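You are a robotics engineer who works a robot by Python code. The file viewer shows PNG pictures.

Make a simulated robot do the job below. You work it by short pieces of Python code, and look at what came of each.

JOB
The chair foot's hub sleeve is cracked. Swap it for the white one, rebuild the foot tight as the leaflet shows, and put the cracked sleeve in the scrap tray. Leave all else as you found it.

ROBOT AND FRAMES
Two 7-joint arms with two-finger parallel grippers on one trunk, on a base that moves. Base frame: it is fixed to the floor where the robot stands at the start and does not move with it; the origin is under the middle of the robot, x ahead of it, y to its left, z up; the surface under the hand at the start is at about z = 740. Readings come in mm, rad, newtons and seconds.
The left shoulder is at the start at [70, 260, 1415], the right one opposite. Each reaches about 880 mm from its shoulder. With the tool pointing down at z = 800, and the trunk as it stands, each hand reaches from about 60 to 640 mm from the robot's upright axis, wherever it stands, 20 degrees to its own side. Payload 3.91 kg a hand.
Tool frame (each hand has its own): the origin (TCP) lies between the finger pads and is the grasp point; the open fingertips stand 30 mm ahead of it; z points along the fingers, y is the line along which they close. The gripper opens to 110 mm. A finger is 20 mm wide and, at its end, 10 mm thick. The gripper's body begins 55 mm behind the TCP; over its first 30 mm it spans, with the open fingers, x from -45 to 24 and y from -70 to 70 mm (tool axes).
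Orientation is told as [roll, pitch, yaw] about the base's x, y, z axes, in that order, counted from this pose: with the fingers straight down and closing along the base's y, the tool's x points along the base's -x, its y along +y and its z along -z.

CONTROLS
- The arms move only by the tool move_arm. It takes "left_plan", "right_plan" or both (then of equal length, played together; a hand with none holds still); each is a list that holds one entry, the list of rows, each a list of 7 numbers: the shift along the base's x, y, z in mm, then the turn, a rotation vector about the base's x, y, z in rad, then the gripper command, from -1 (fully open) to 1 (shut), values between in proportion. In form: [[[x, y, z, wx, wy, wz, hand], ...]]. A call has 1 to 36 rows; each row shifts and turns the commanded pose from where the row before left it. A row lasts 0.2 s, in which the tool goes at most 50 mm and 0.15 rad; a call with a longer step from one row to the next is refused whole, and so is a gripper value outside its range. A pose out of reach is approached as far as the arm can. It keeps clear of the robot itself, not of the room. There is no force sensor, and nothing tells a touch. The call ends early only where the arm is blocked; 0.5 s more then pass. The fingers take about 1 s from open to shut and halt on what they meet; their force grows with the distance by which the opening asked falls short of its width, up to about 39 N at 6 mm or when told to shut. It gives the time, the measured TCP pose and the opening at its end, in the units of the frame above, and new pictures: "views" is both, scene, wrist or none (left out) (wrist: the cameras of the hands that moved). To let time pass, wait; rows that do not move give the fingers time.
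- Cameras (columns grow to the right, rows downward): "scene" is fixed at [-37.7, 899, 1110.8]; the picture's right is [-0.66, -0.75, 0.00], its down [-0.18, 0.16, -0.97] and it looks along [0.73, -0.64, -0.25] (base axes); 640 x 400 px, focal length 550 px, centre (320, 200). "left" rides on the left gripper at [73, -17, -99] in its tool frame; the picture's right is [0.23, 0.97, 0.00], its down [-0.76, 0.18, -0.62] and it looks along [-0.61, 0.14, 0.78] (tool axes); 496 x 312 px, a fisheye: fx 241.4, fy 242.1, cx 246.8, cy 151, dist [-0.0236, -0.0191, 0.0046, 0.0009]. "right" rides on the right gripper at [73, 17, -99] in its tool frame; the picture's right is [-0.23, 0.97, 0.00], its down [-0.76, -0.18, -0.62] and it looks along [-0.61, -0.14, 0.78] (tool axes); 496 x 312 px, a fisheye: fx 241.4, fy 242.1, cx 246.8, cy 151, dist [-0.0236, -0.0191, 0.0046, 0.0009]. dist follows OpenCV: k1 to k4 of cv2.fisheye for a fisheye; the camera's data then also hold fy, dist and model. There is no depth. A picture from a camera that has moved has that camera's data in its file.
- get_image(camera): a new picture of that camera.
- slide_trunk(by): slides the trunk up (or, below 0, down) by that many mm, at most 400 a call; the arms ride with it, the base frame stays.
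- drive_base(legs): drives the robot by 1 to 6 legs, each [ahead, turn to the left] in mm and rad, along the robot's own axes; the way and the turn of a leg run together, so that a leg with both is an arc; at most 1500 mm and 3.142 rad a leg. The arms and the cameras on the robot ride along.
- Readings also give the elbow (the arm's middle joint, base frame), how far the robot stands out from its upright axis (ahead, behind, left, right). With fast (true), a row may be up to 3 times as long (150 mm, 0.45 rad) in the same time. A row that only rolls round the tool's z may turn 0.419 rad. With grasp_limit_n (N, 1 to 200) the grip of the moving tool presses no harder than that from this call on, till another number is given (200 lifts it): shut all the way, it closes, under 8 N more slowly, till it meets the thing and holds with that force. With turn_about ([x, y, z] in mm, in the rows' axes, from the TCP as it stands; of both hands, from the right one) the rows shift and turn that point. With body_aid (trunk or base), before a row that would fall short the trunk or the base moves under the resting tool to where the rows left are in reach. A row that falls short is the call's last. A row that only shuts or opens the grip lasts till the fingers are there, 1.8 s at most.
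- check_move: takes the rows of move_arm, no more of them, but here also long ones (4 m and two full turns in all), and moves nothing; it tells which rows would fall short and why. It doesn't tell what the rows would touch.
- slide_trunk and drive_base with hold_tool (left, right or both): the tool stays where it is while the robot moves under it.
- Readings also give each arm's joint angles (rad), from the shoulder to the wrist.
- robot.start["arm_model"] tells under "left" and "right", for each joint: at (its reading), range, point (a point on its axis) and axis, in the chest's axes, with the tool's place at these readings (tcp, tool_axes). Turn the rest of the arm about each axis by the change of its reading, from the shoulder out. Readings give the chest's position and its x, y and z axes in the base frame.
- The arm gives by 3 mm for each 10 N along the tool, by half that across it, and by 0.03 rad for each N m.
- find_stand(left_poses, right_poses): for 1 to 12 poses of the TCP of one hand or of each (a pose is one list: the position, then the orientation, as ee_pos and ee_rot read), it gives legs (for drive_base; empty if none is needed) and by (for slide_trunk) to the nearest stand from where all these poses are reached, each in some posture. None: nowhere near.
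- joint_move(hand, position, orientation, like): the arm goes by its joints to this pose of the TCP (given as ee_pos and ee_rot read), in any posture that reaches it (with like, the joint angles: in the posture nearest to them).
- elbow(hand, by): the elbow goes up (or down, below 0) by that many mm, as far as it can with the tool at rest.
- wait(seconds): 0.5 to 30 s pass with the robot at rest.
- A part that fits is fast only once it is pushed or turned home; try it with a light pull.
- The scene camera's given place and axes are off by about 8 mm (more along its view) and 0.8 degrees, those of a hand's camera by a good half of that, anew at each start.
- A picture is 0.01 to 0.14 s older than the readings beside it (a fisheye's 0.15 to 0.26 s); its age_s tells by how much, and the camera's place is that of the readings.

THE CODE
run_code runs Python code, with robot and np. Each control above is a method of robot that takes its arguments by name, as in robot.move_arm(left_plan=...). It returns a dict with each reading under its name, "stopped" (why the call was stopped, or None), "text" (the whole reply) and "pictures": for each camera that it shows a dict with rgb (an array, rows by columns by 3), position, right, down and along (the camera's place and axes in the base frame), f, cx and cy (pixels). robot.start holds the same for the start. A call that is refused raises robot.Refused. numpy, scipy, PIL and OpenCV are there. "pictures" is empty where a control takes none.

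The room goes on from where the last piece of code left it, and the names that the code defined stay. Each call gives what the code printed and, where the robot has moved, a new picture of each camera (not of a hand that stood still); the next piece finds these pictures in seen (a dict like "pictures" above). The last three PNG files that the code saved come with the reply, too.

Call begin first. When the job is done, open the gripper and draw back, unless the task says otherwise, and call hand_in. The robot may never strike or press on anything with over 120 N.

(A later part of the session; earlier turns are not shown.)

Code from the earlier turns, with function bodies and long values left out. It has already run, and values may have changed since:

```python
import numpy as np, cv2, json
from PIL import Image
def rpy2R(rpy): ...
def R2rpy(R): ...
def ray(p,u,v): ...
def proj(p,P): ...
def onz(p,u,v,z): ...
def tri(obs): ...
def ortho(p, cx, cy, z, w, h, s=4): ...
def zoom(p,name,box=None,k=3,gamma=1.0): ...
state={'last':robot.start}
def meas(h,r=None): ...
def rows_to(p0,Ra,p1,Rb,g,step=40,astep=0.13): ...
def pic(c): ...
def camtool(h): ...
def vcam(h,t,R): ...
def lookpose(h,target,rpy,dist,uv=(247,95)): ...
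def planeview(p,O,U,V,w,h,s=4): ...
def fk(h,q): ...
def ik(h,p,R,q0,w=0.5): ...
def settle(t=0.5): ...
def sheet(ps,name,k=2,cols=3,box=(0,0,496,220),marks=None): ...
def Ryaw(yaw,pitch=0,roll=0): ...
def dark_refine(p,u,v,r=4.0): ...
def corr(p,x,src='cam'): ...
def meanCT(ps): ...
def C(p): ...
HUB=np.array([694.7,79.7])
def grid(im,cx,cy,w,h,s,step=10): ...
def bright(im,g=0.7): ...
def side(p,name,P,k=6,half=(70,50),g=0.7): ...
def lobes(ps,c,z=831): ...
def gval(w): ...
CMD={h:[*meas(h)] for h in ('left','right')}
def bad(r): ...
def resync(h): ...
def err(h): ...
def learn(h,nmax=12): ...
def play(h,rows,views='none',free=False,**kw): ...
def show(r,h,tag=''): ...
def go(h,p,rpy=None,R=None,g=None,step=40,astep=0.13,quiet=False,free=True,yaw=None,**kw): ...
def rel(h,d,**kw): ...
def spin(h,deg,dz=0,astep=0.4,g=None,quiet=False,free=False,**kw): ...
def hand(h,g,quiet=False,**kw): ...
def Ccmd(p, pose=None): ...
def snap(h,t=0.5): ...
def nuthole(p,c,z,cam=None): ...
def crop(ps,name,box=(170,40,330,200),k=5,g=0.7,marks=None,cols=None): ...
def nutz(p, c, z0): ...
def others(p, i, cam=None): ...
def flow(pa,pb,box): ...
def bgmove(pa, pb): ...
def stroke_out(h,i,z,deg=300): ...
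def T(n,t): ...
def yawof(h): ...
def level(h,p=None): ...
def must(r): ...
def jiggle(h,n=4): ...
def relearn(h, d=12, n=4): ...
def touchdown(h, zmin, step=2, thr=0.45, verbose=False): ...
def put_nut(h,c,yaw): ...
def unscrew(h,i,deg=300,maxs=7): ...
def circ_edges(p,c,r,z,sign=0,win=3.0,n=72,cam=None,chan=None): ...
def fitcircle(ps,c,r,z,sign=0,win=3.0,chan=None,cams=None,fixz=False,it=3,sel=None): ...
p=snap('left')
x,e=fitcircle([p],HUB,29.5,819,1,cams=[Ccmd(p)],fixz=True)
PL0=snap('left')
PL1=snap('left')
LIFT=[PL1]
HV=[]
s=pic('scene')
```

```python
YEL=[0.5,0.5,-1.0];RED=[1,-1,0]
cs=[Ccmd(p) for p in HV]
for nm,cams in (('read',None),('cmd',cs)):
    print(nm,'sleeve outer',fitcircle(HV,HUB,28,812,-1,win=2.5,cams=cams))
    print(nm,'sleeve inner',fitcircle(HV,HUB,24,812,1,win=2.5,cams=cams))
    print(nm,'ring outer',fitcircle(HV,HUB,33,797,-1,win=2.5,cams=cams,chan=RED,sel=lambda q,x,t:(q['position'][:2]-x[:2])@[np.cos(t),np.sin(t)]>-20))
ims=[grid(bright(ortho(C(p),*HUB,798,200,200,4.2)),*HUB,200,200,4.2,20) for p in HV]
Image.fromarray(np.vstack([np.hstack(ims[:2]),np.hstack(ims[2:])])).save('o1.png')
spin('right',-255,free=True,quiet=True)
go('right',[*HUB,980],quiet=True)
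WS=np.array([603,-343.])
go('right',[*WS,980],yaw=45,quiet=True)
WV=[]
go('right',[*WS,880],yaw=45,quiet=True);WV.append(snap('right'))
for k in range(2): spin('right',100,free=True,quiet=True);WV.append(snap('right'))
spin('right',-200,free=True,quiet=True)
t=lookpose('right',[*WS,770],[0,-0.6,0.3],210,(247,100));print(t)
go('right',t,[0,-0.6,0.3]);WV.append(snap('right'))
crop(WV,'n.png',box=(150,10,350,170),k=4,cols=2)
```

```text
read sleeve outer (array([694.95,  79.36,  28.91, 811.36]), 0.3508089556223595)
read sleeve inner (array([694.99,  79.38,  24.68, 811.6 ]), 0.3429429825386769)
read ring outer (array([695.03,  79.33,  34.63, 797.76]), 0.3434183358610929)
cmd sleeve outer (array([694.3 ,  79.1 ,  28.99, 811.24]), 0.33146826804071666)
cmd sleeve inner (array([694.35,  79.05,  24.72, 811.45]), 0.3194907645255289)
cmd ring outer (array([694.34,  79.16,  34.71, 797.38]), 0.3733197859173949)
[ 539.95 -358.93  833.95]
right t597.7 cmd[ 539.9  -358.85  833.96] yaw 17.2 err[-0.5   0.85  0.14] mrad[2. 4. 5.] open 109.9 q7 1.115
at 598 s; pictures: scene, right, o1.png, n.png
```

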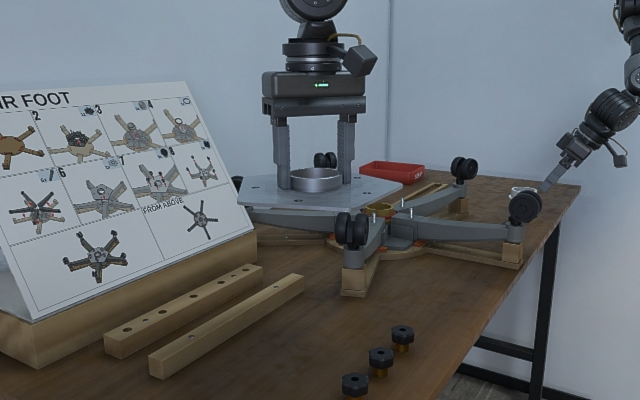

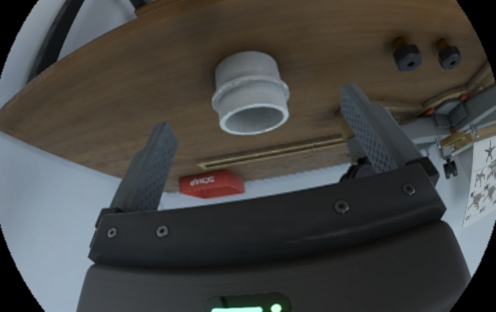

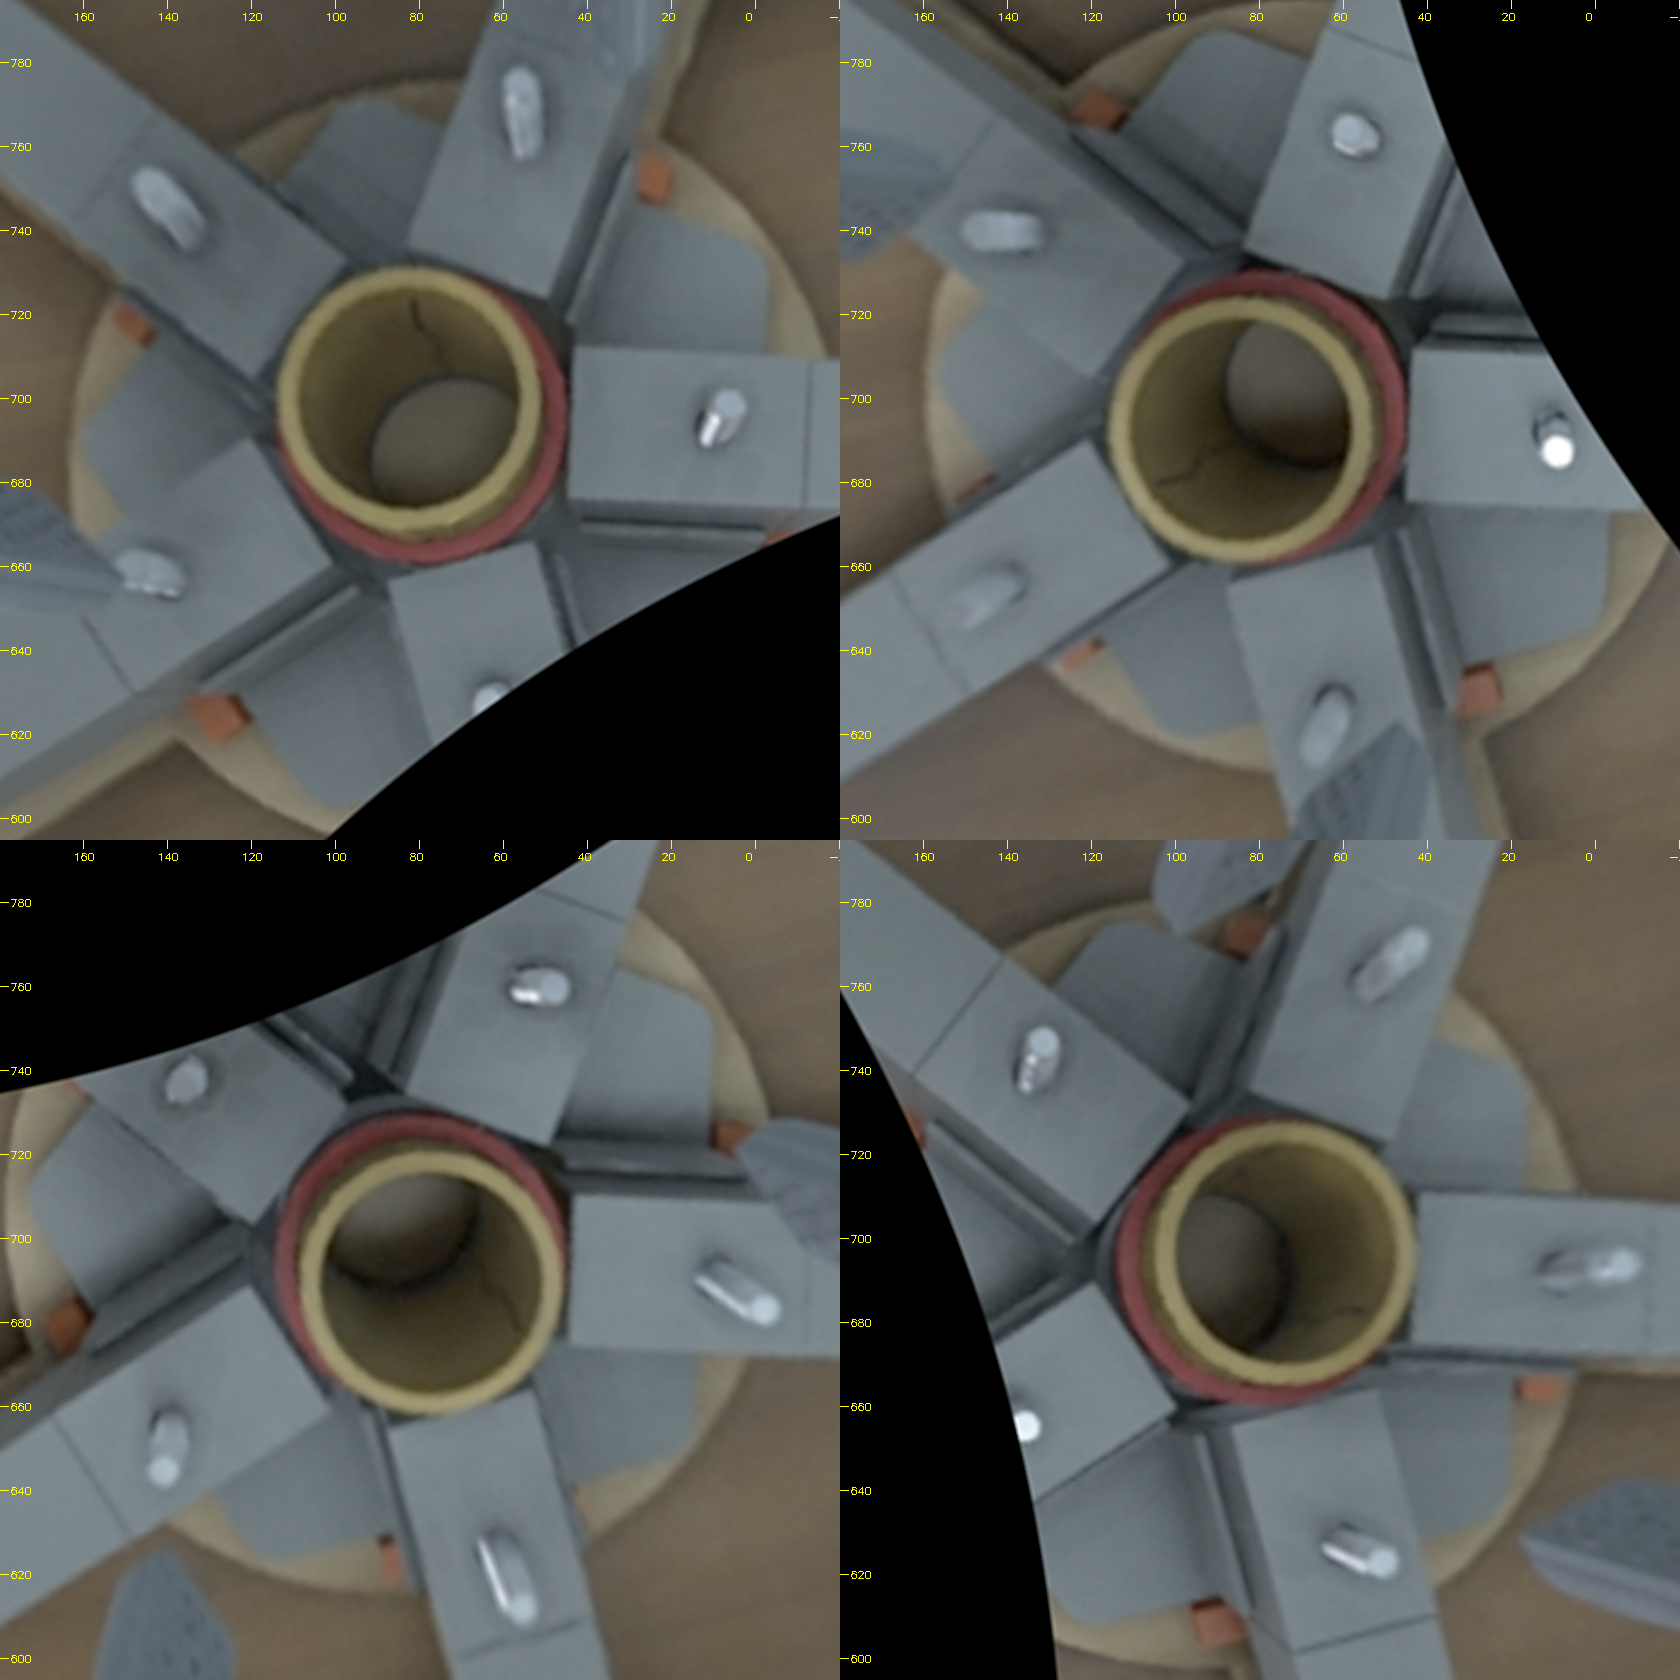

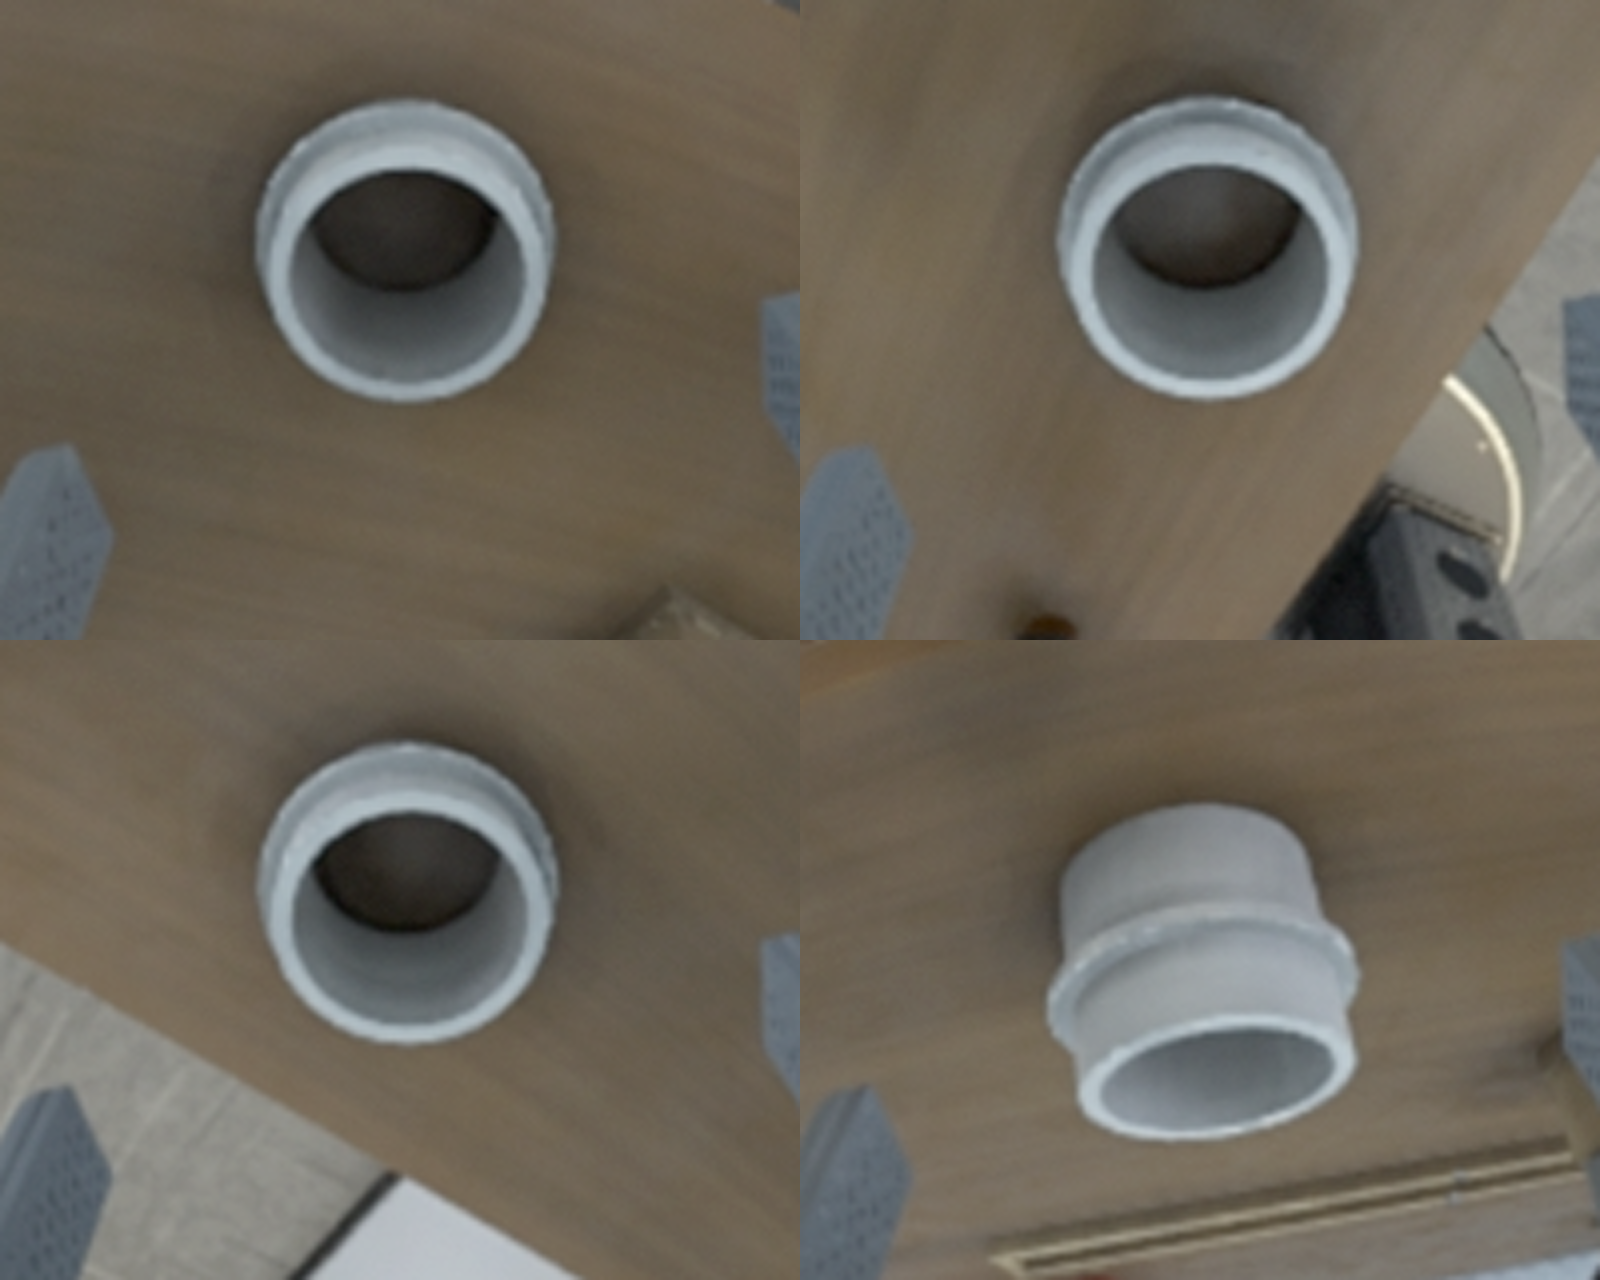

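```python
xw,e=fitcircle(WV,WS,24.7,795,1,win=4,it=4);print('white inner',xw,e)
far=lambda q,x,t:(q['position'][:2]-x[:2])@[np.cos(t),np.sin(t)]<-15
near=lambda q,x,t:(q['position'][:2]-x[:2])@[np.cos(t),np.sin(t)]>0
WS=xw[:2].copy();ZW=xw[3]
def circ(c,r,z,n=40):
    th=np.linspace(0,2*np.pi,n,endpoint=False);return np.c_[c[0]+r*np.cos(th),c[1]+r*np.sin(th),np.full(n,z)]
p=WV[3]
crop([p,p],'n.png',box=(195,35,305,150),k=8,marks=[proj(C(p),np.vstack([circ(WS,29,ZW),circ(WS,29,740)])),proj(C(p),circ(WS,33.5,ZW-20))])
go('right',[560,-330,980],yaw=45,quiet=True)
go('right',[*HUB,980],yaw=51.5,g=gval(78),quiet=True)
go('right',[*HUB,870],quiet=True);relearn('right');go('right',[*HUB,870],yaw=51.5,quiet=True)
p=snap('right');x,e=fitcircle([p],HUB,24.7,811.4,1,cams=[Ccmd(p)],fixz=True);print(x,e)
```

```text
white inner [ 602.8  -344.22   24.63  791.54] 0.39892962191308823
relearn [ 0.64 -0.16 -1.31] [ 0. -1.  1.]
[694.85  79.48  24.63 811.4 ] 0.01397034944279947
at 609 s; pictures: scene, right, n.png
```

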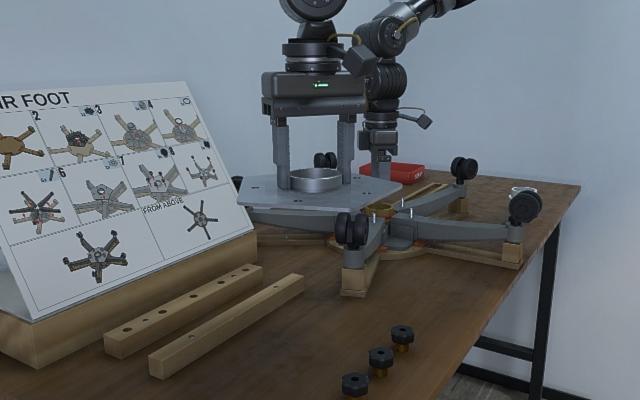

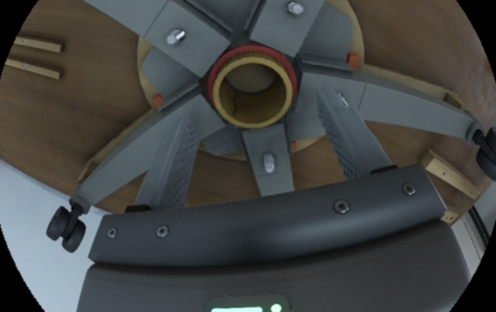

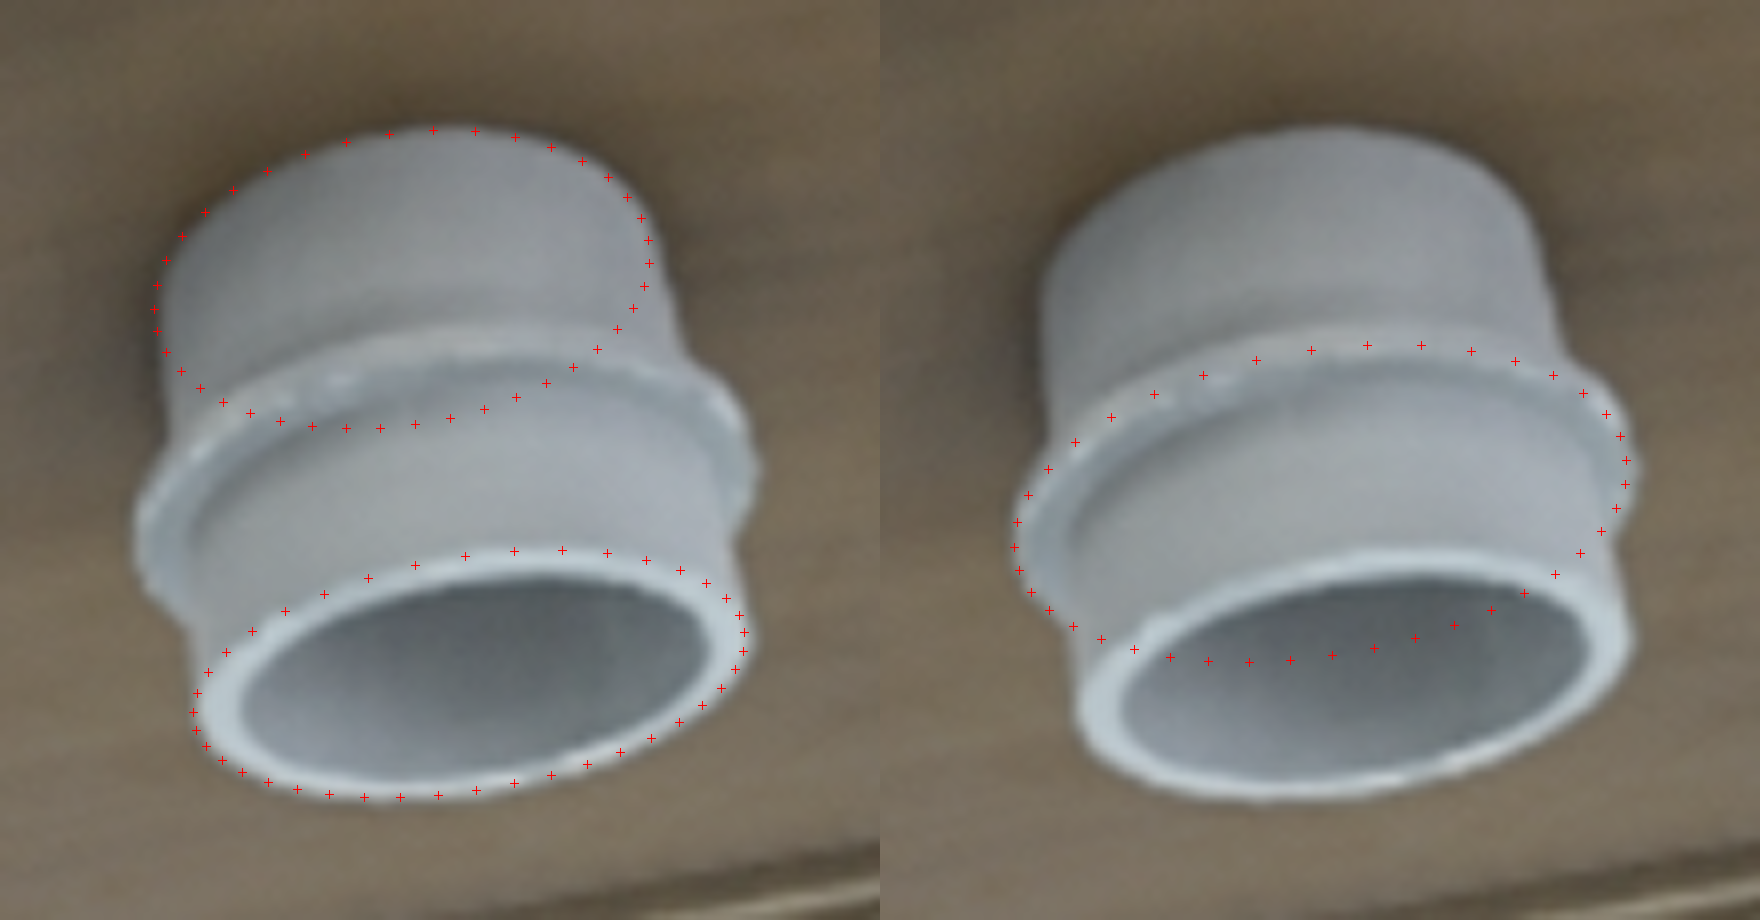

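```python
go('right',[*x[:2],831],step=10)
p=snap('right');x,e=fitcircle([p],HUB,24.7,811.4,1,cams=[Ccmd(p)],fixz=True);print(x,e)
go('right',[*x[:2],831],free=False)
SL0=snap('right');hand('right',1.0);SL1=snap('right');SL=[SL1]
for d in (2,2,3):
    r=rel('right',[0,0,d],step=1.5,free=False,quiet=True);SL.append(snap('right'));show(state['last'],'right');print(flow(SL[-2],SL[-1],(330,5,420,70)),flow(SL[-2],SL[-1],(90,5,190,70)))
crop([SL0]+SL[::3],'n.png',box=(120,0,400,200),k=2,cols=3)
```

```text
right t610.2 cmd[694.85  79.46 831.06] yaw 51.5 err[-0.05 -0.16  0.54] mrad[-1. -1.  0.] open 77.8 q7 2.014
[694.6   79.36  24.69 811.4 ] 0.018067451172907357
right t610.9 cmd[694.6   79.36 831.  ] yaw 51.5 err[0.2  0.14 0.5 ] mrad[ 1. -2.  0.] open 77.8 q7 2.014
right t612.6 cmd[694.6   79.36 831.  ] yaw 51.5 err[-0.3   0.04  0.3 ] mrad[-1. -1.  0.] open 56.9 q7 2.014
right t614.5 cmd[694.6   79.36 833.  ] yaw 51.5 err[-0.5  -0.96  1.3 ] mrad[-1. -1.  0.] open 56.9 q7 2.019
[-1.2  -0.19] [ 1.7  -0.66]
right t615.6 cmd[694.6   79.36 835.  ] yaw 51.5 err[-0.2   0.14 -0.2 ] mrad[-3. -0.  1.] open 56.9 q7 2.021
[-1.22 -1.18] [ 0.35 -1.51]
right t616.9 cmd[694.6   79.36 838.  ] yaw 51.5 err[-0.2   0.04  1.  ] mrad[-3. -0.  1.] open 56.9 q7 2.028
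[-1.89 -0.72] [ 1.39 -1.09]
at 617 s; pictures: scene, right, n.png
```

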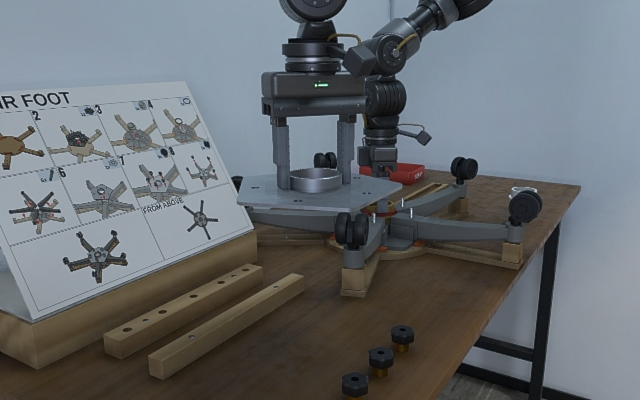

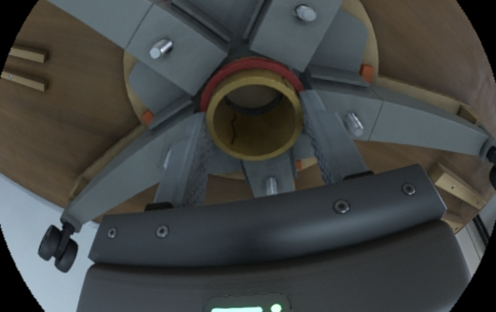

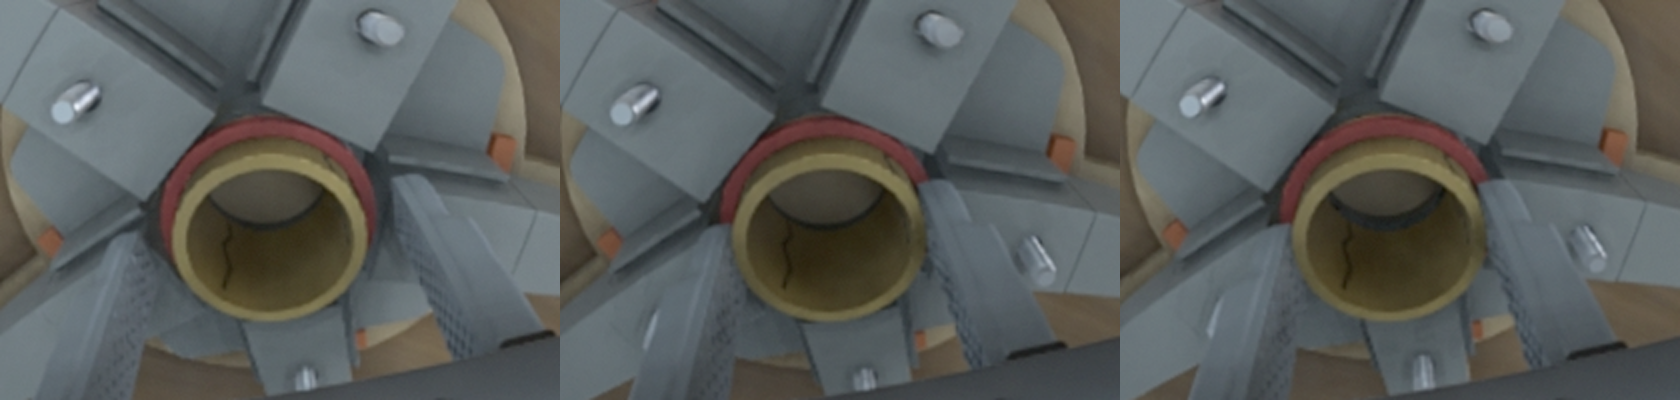

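```python
for d in (15,15,15):
    r=rel('right',[0,0,d],step=4,free=False);SL.append(snap('right'))
    if err('right')[0][2]<-5: raise RuntimeError('binding')
rel('right',[0,0,30],step=15);SL.append(snap('right'))
OS=T(-80,-440);print(OS)
go('right',[*HUB,1000],step=25)
HB0=snap('right')
go('right',[*OS,1000],step=25,yaw=51.5)
go('right',[*OS,835],step=25);relearn('right');go('right',[*OS,817],step=8,yaw=51.5)
z=touchdown('right',804,verbose=True);print(z)
SL.append(snap('right'))
crop(SL[-4:],'n.png',box=(120,0,400,200),k=3,cols=2)
```

```text
right t618.0 cmd[694.6   79.36 853.  ] yaw 51.5 err[-0.5   0.34  2.5 ] mrad[-3. -1.  0.] open 56.9 q7 2.084
right t619.8 cmd[694.6   79.36 868.  ] yaw 51.5 err[ 0.3  -0.56  1.1 ] mrad[-3.  1. -1.] open 56.9 q7 2.108
right t621.3 cmd[694.6   79.36 883.  ] yaw 51.5 err[-0.5   0.34  0.8 ] mrad[-3.  1. -1.] open 56.9 q7 2.138
right t622.6 cmd[694.53  79.31 913.15] yaw 51.5 err[-0.73 -0.51  1.45] mrad[-3. -0.  1.] open 56.9 q7 2.192
[ 742.96 -364.9 ]
right t624.3 cmd[ 694.57   79.76 1000.13] yaw 51.5 err[-1.47  0.64  1.47] mrad[-3. -2. -1.] open 56.9 q7 2.339
right t629.0 cmd[ 742.81 -364.81 1000.08] yaw 51.5 err[-1.61  1.01  0.92] mrad[-1. -0.  3.] open 56.9 q7 1.599
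right t630.8 cmd[ 742.92 -364.99  835.07] yaw 51.5 err[-0.42 -1.01  0.73] mrad[-1.  1. -0.] open 56.9 q7 1.442
relearn [-0.4  -0.38  1.31] [-4.  0.  1.]
right t637.2 cmd[ 743.15 -364.88  817.  ] yaw 51.5 err[1.55 0.18 0.  ] mrad[ 4. -6.  0.] open 56.9 q7 1.412
815.0 813.7
813.0 812.6
811.0 811.6
809.0 811.6
811.6
at 642 s; pictures: scene, right, n.png
```

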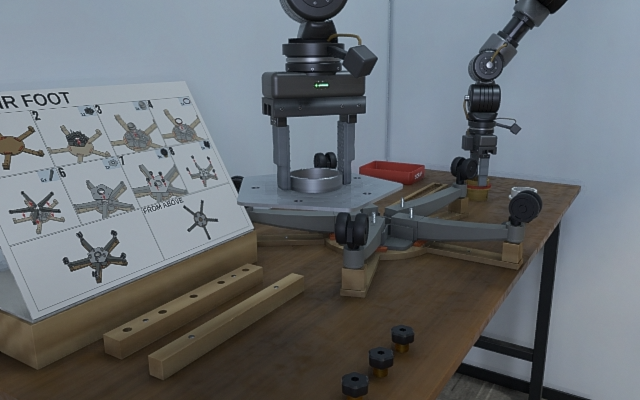

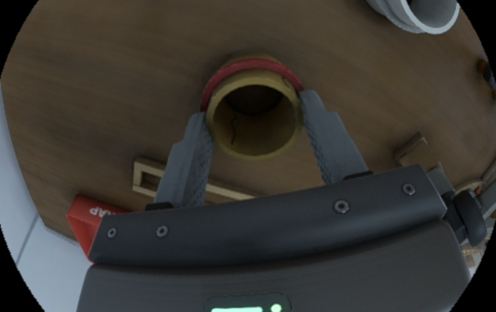

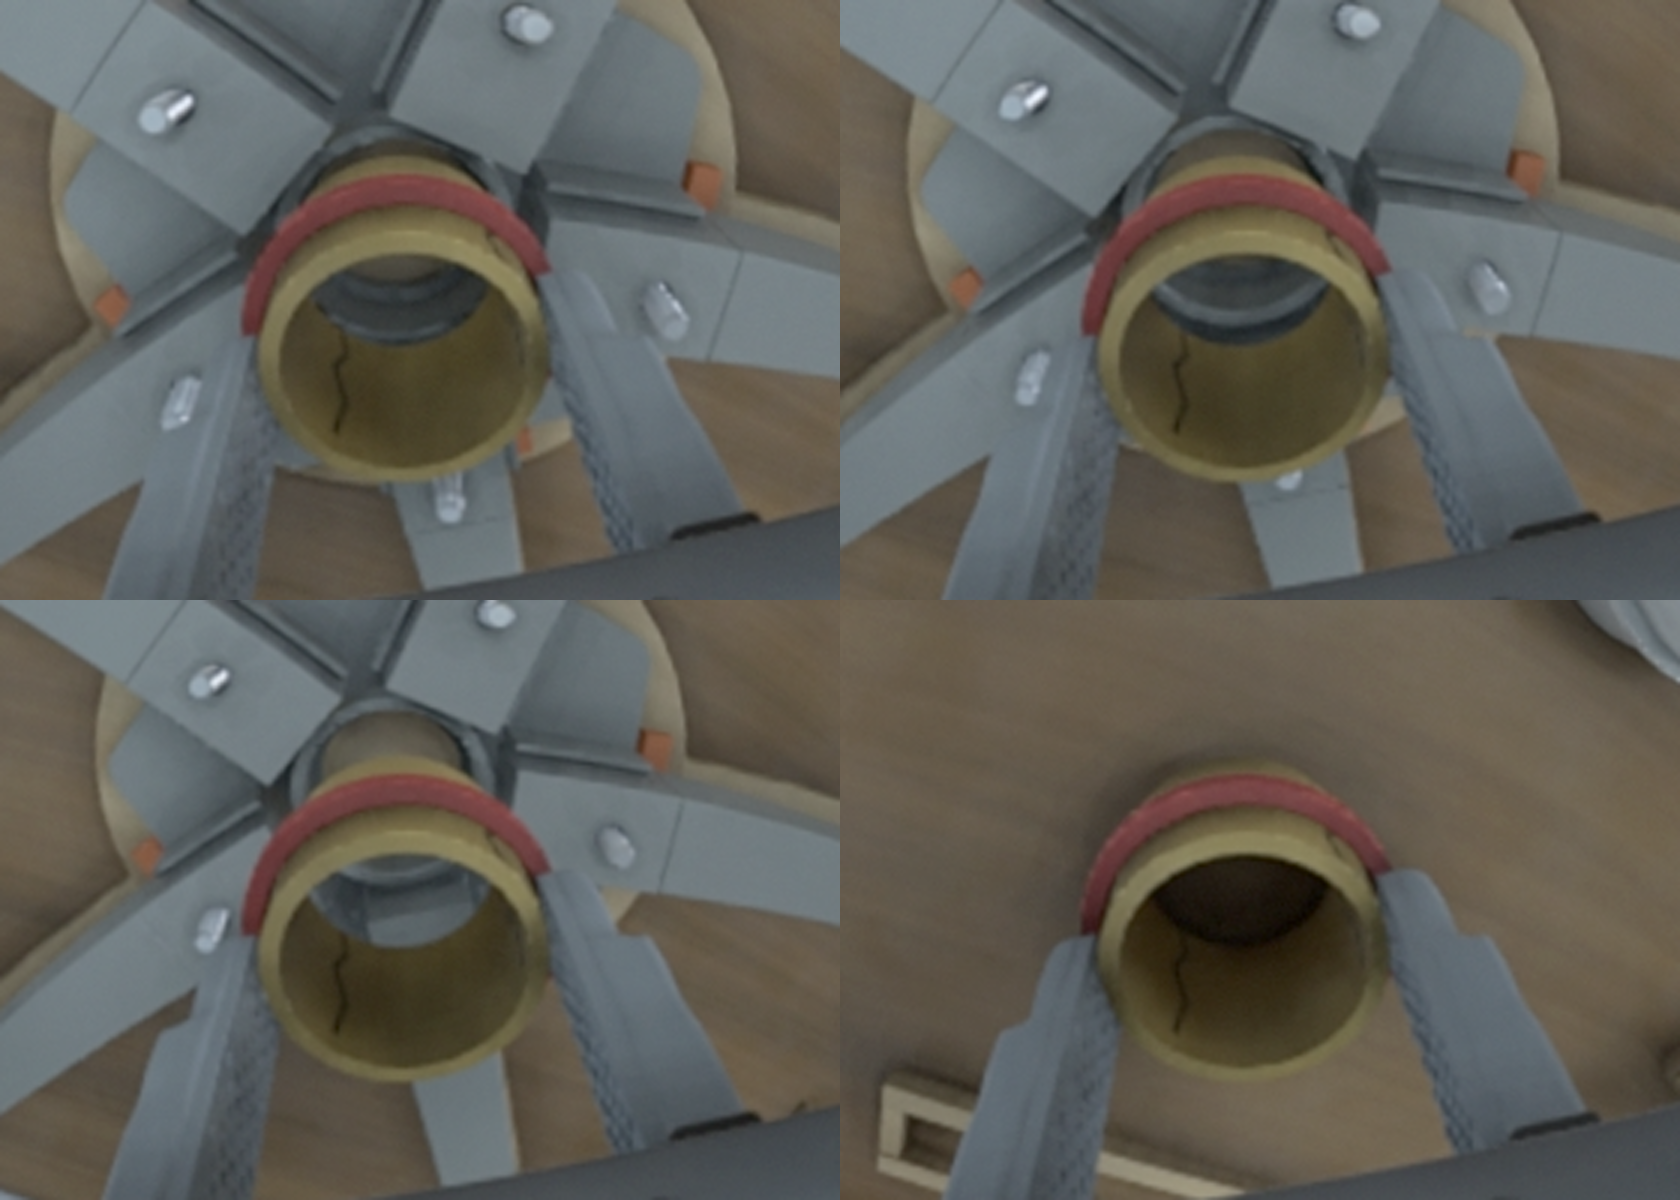

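```python
go('right',[*OS,811],free=False);hand('right',gval(90))
rel('right',[0,0,60],step=20);OV=[snap('right')]
hand('right',-1.0,quiet=True)
rpy=[0,-0.75,0.1]
t=lookpose('right',[*OS,775],rpy,185,(247,110));print(t)
go('right',[t[0],t[1],900],[0,-0.3,0.3]);go('right',t+[0,0,40],rpy)
R=rpy2R(rpy);print('cam',vcam('right',t,R)['position'],'tips',[t+R@np.array([10,y,30]) for y in(-65,65)])
OV.append(snap('right'))
crop(OV,'n.png',box=(180,20,330,170),k=6)
```

```text
right t642.4 cmd[ 742.96 -364.9   811.  ] yaw 51.5 err[0.84 0.2  0.6 ] mrad[ 1. -3.  0.] open 56.9 q7 1.424
right t643.3 cmd[ 742.96 -364.9   811.  ] yaw 51.5 err[ 1.04  1.3  -1.3 ] mrad[2. 0. 1.] open 89.6 q7 1.422
right t644.3 cmd[ 742.98 -364.86  871.15] yaw 51.5 err[0.12 0.36 1.35] mrad[ 1. -2.  1.] open 89.6 q7 1.461
[ 690.   -367.74  812.45]
right t647.3 cmd[ 689.89 -367.78  900.  ] yaw 17.2 err[-1.09 -0.42 -0.  ] mrad[ 4. -1. -2.] open 109.8 q7 1.901
right t648.7 cmd[ 690.01 -367.69  852.38] yaw 5.7 err[ 0.09  0.59 -0.78] mrad[ 3.  0. -1.] open 109.8 q7 1.501
cam [ 567.72 -362.43  834.23] tips [array([ 709.56, -431.11,  783.69]), array([ 696.58, -301.76,  783.69])]
at 649 s; pictures: scene, right, n.png
```

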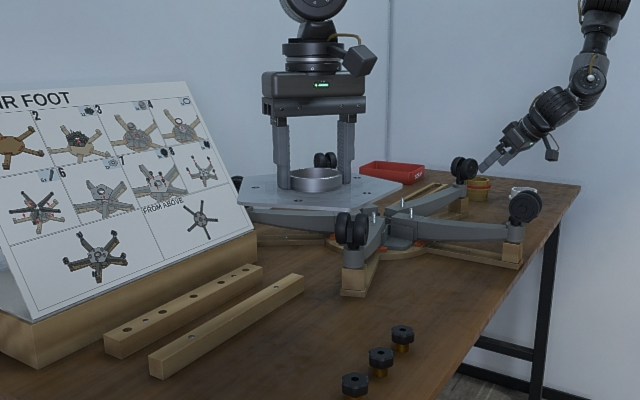

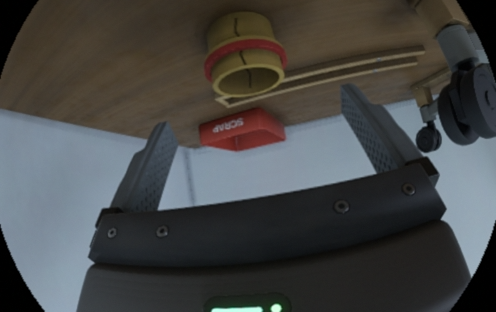

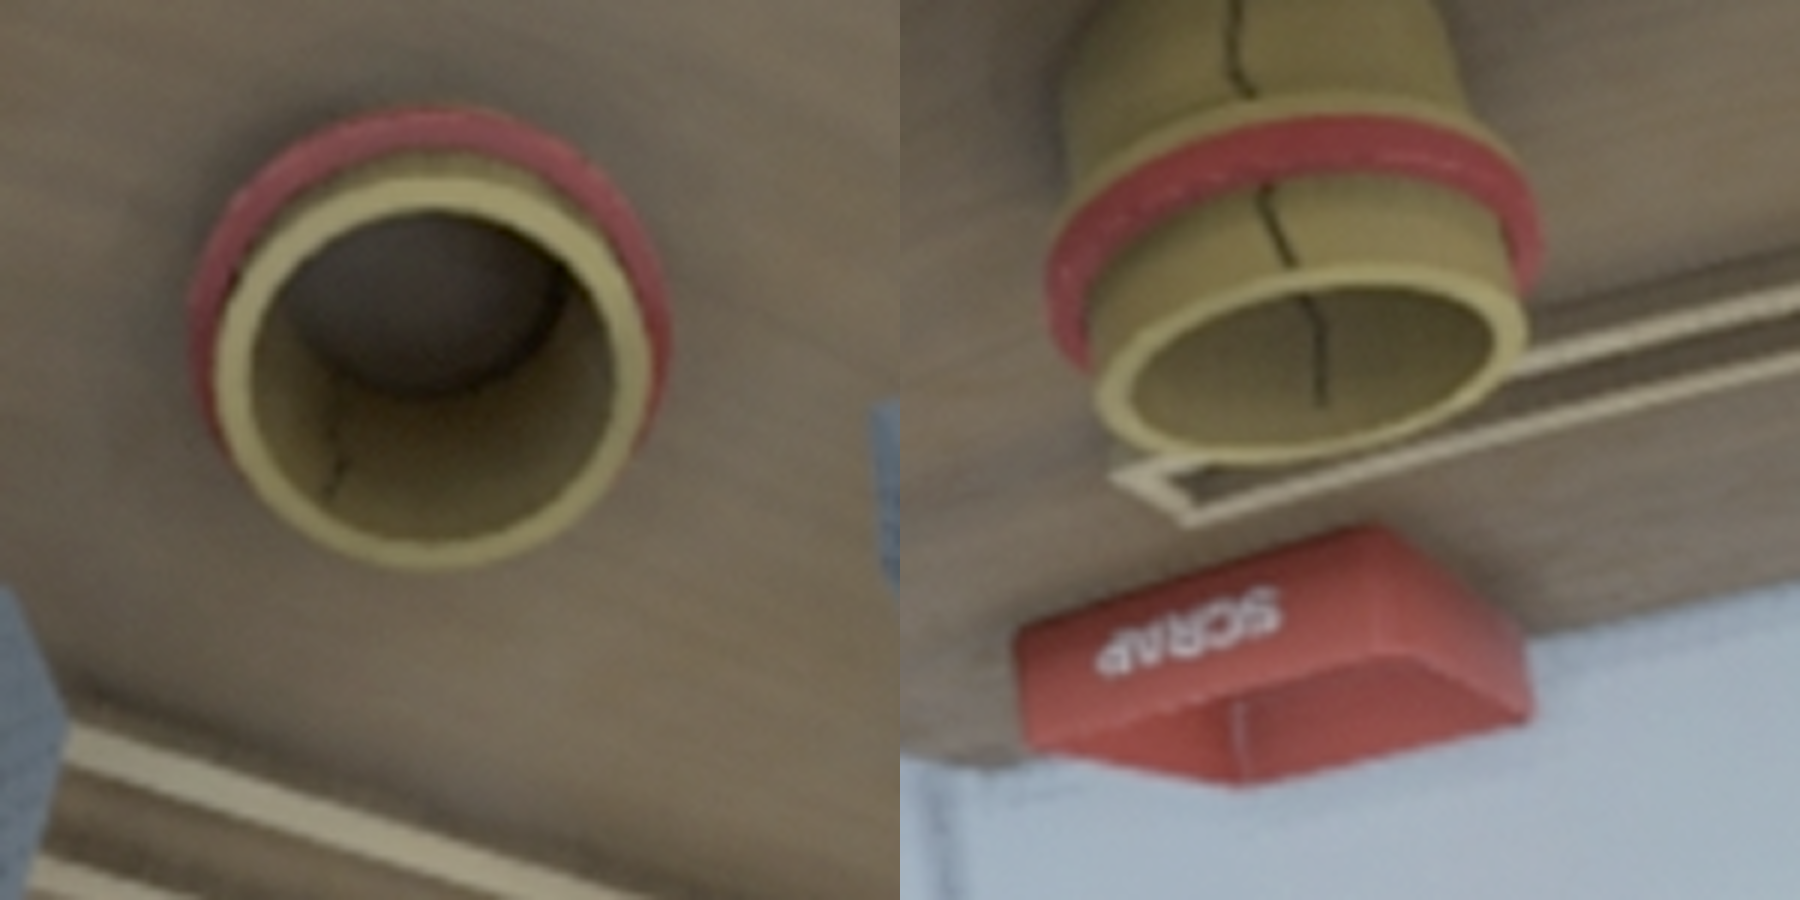

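```python
xo,e=fitcircle(OV,OS,24.7,792,1,win=3,it=4);print('old inner',xo,e)
p=OV[1]
xo1,e=fitcircle([p],OS,24.7,792,1,win=3,it=4,fixz=True);print(xo1,e)
mk=lambda r,z:proj(C(p),circ(xo1[:2],r,z))
crop([p,p,p,p],'n.png',box=(198,15,298,105),k=9,cols=2,marks=[mk(34.7,778),mk(34.7,773),mk(34,769),mk(29,778)])
go('right',[660,-340,980],yaw=45,quiet=True)
go('right',[*HUB,980],yaw=51.5,quiet=True)
go('right',[*(HUB+55*np.array([np.cos(0.9),np.sin(0.9)])),900],quiet=True);HB=[snap('right')]
go('right',[*HUB,870],quiet=True);HB.append(snap('right'))
spin('right',120,free=True,quiet=True);HB.append(snap('right'))
spin('right',120,free=True,quiet=True);HB.append(snap('right'))
spin('right',-240,free=True,quiet=True)
ims=[grid(bright(ortho(C(p),*HUB,788,130,130,6),0.6),*HUB,130,130,6,10) for p in HB]
Image.fromarray(np.vstack([np.hstack(ims[:2]),np.hstack(ims[2:])])).save('o1.png')
```

```text
old inner [ 743.8  -363.87   24.66  791.71] 0.22949505611363694
[ 743.03 -364.34   24.48  792.  ] 0.19759049273328738
at 664 s; pictures: scene, right, n.png, o1.png
```

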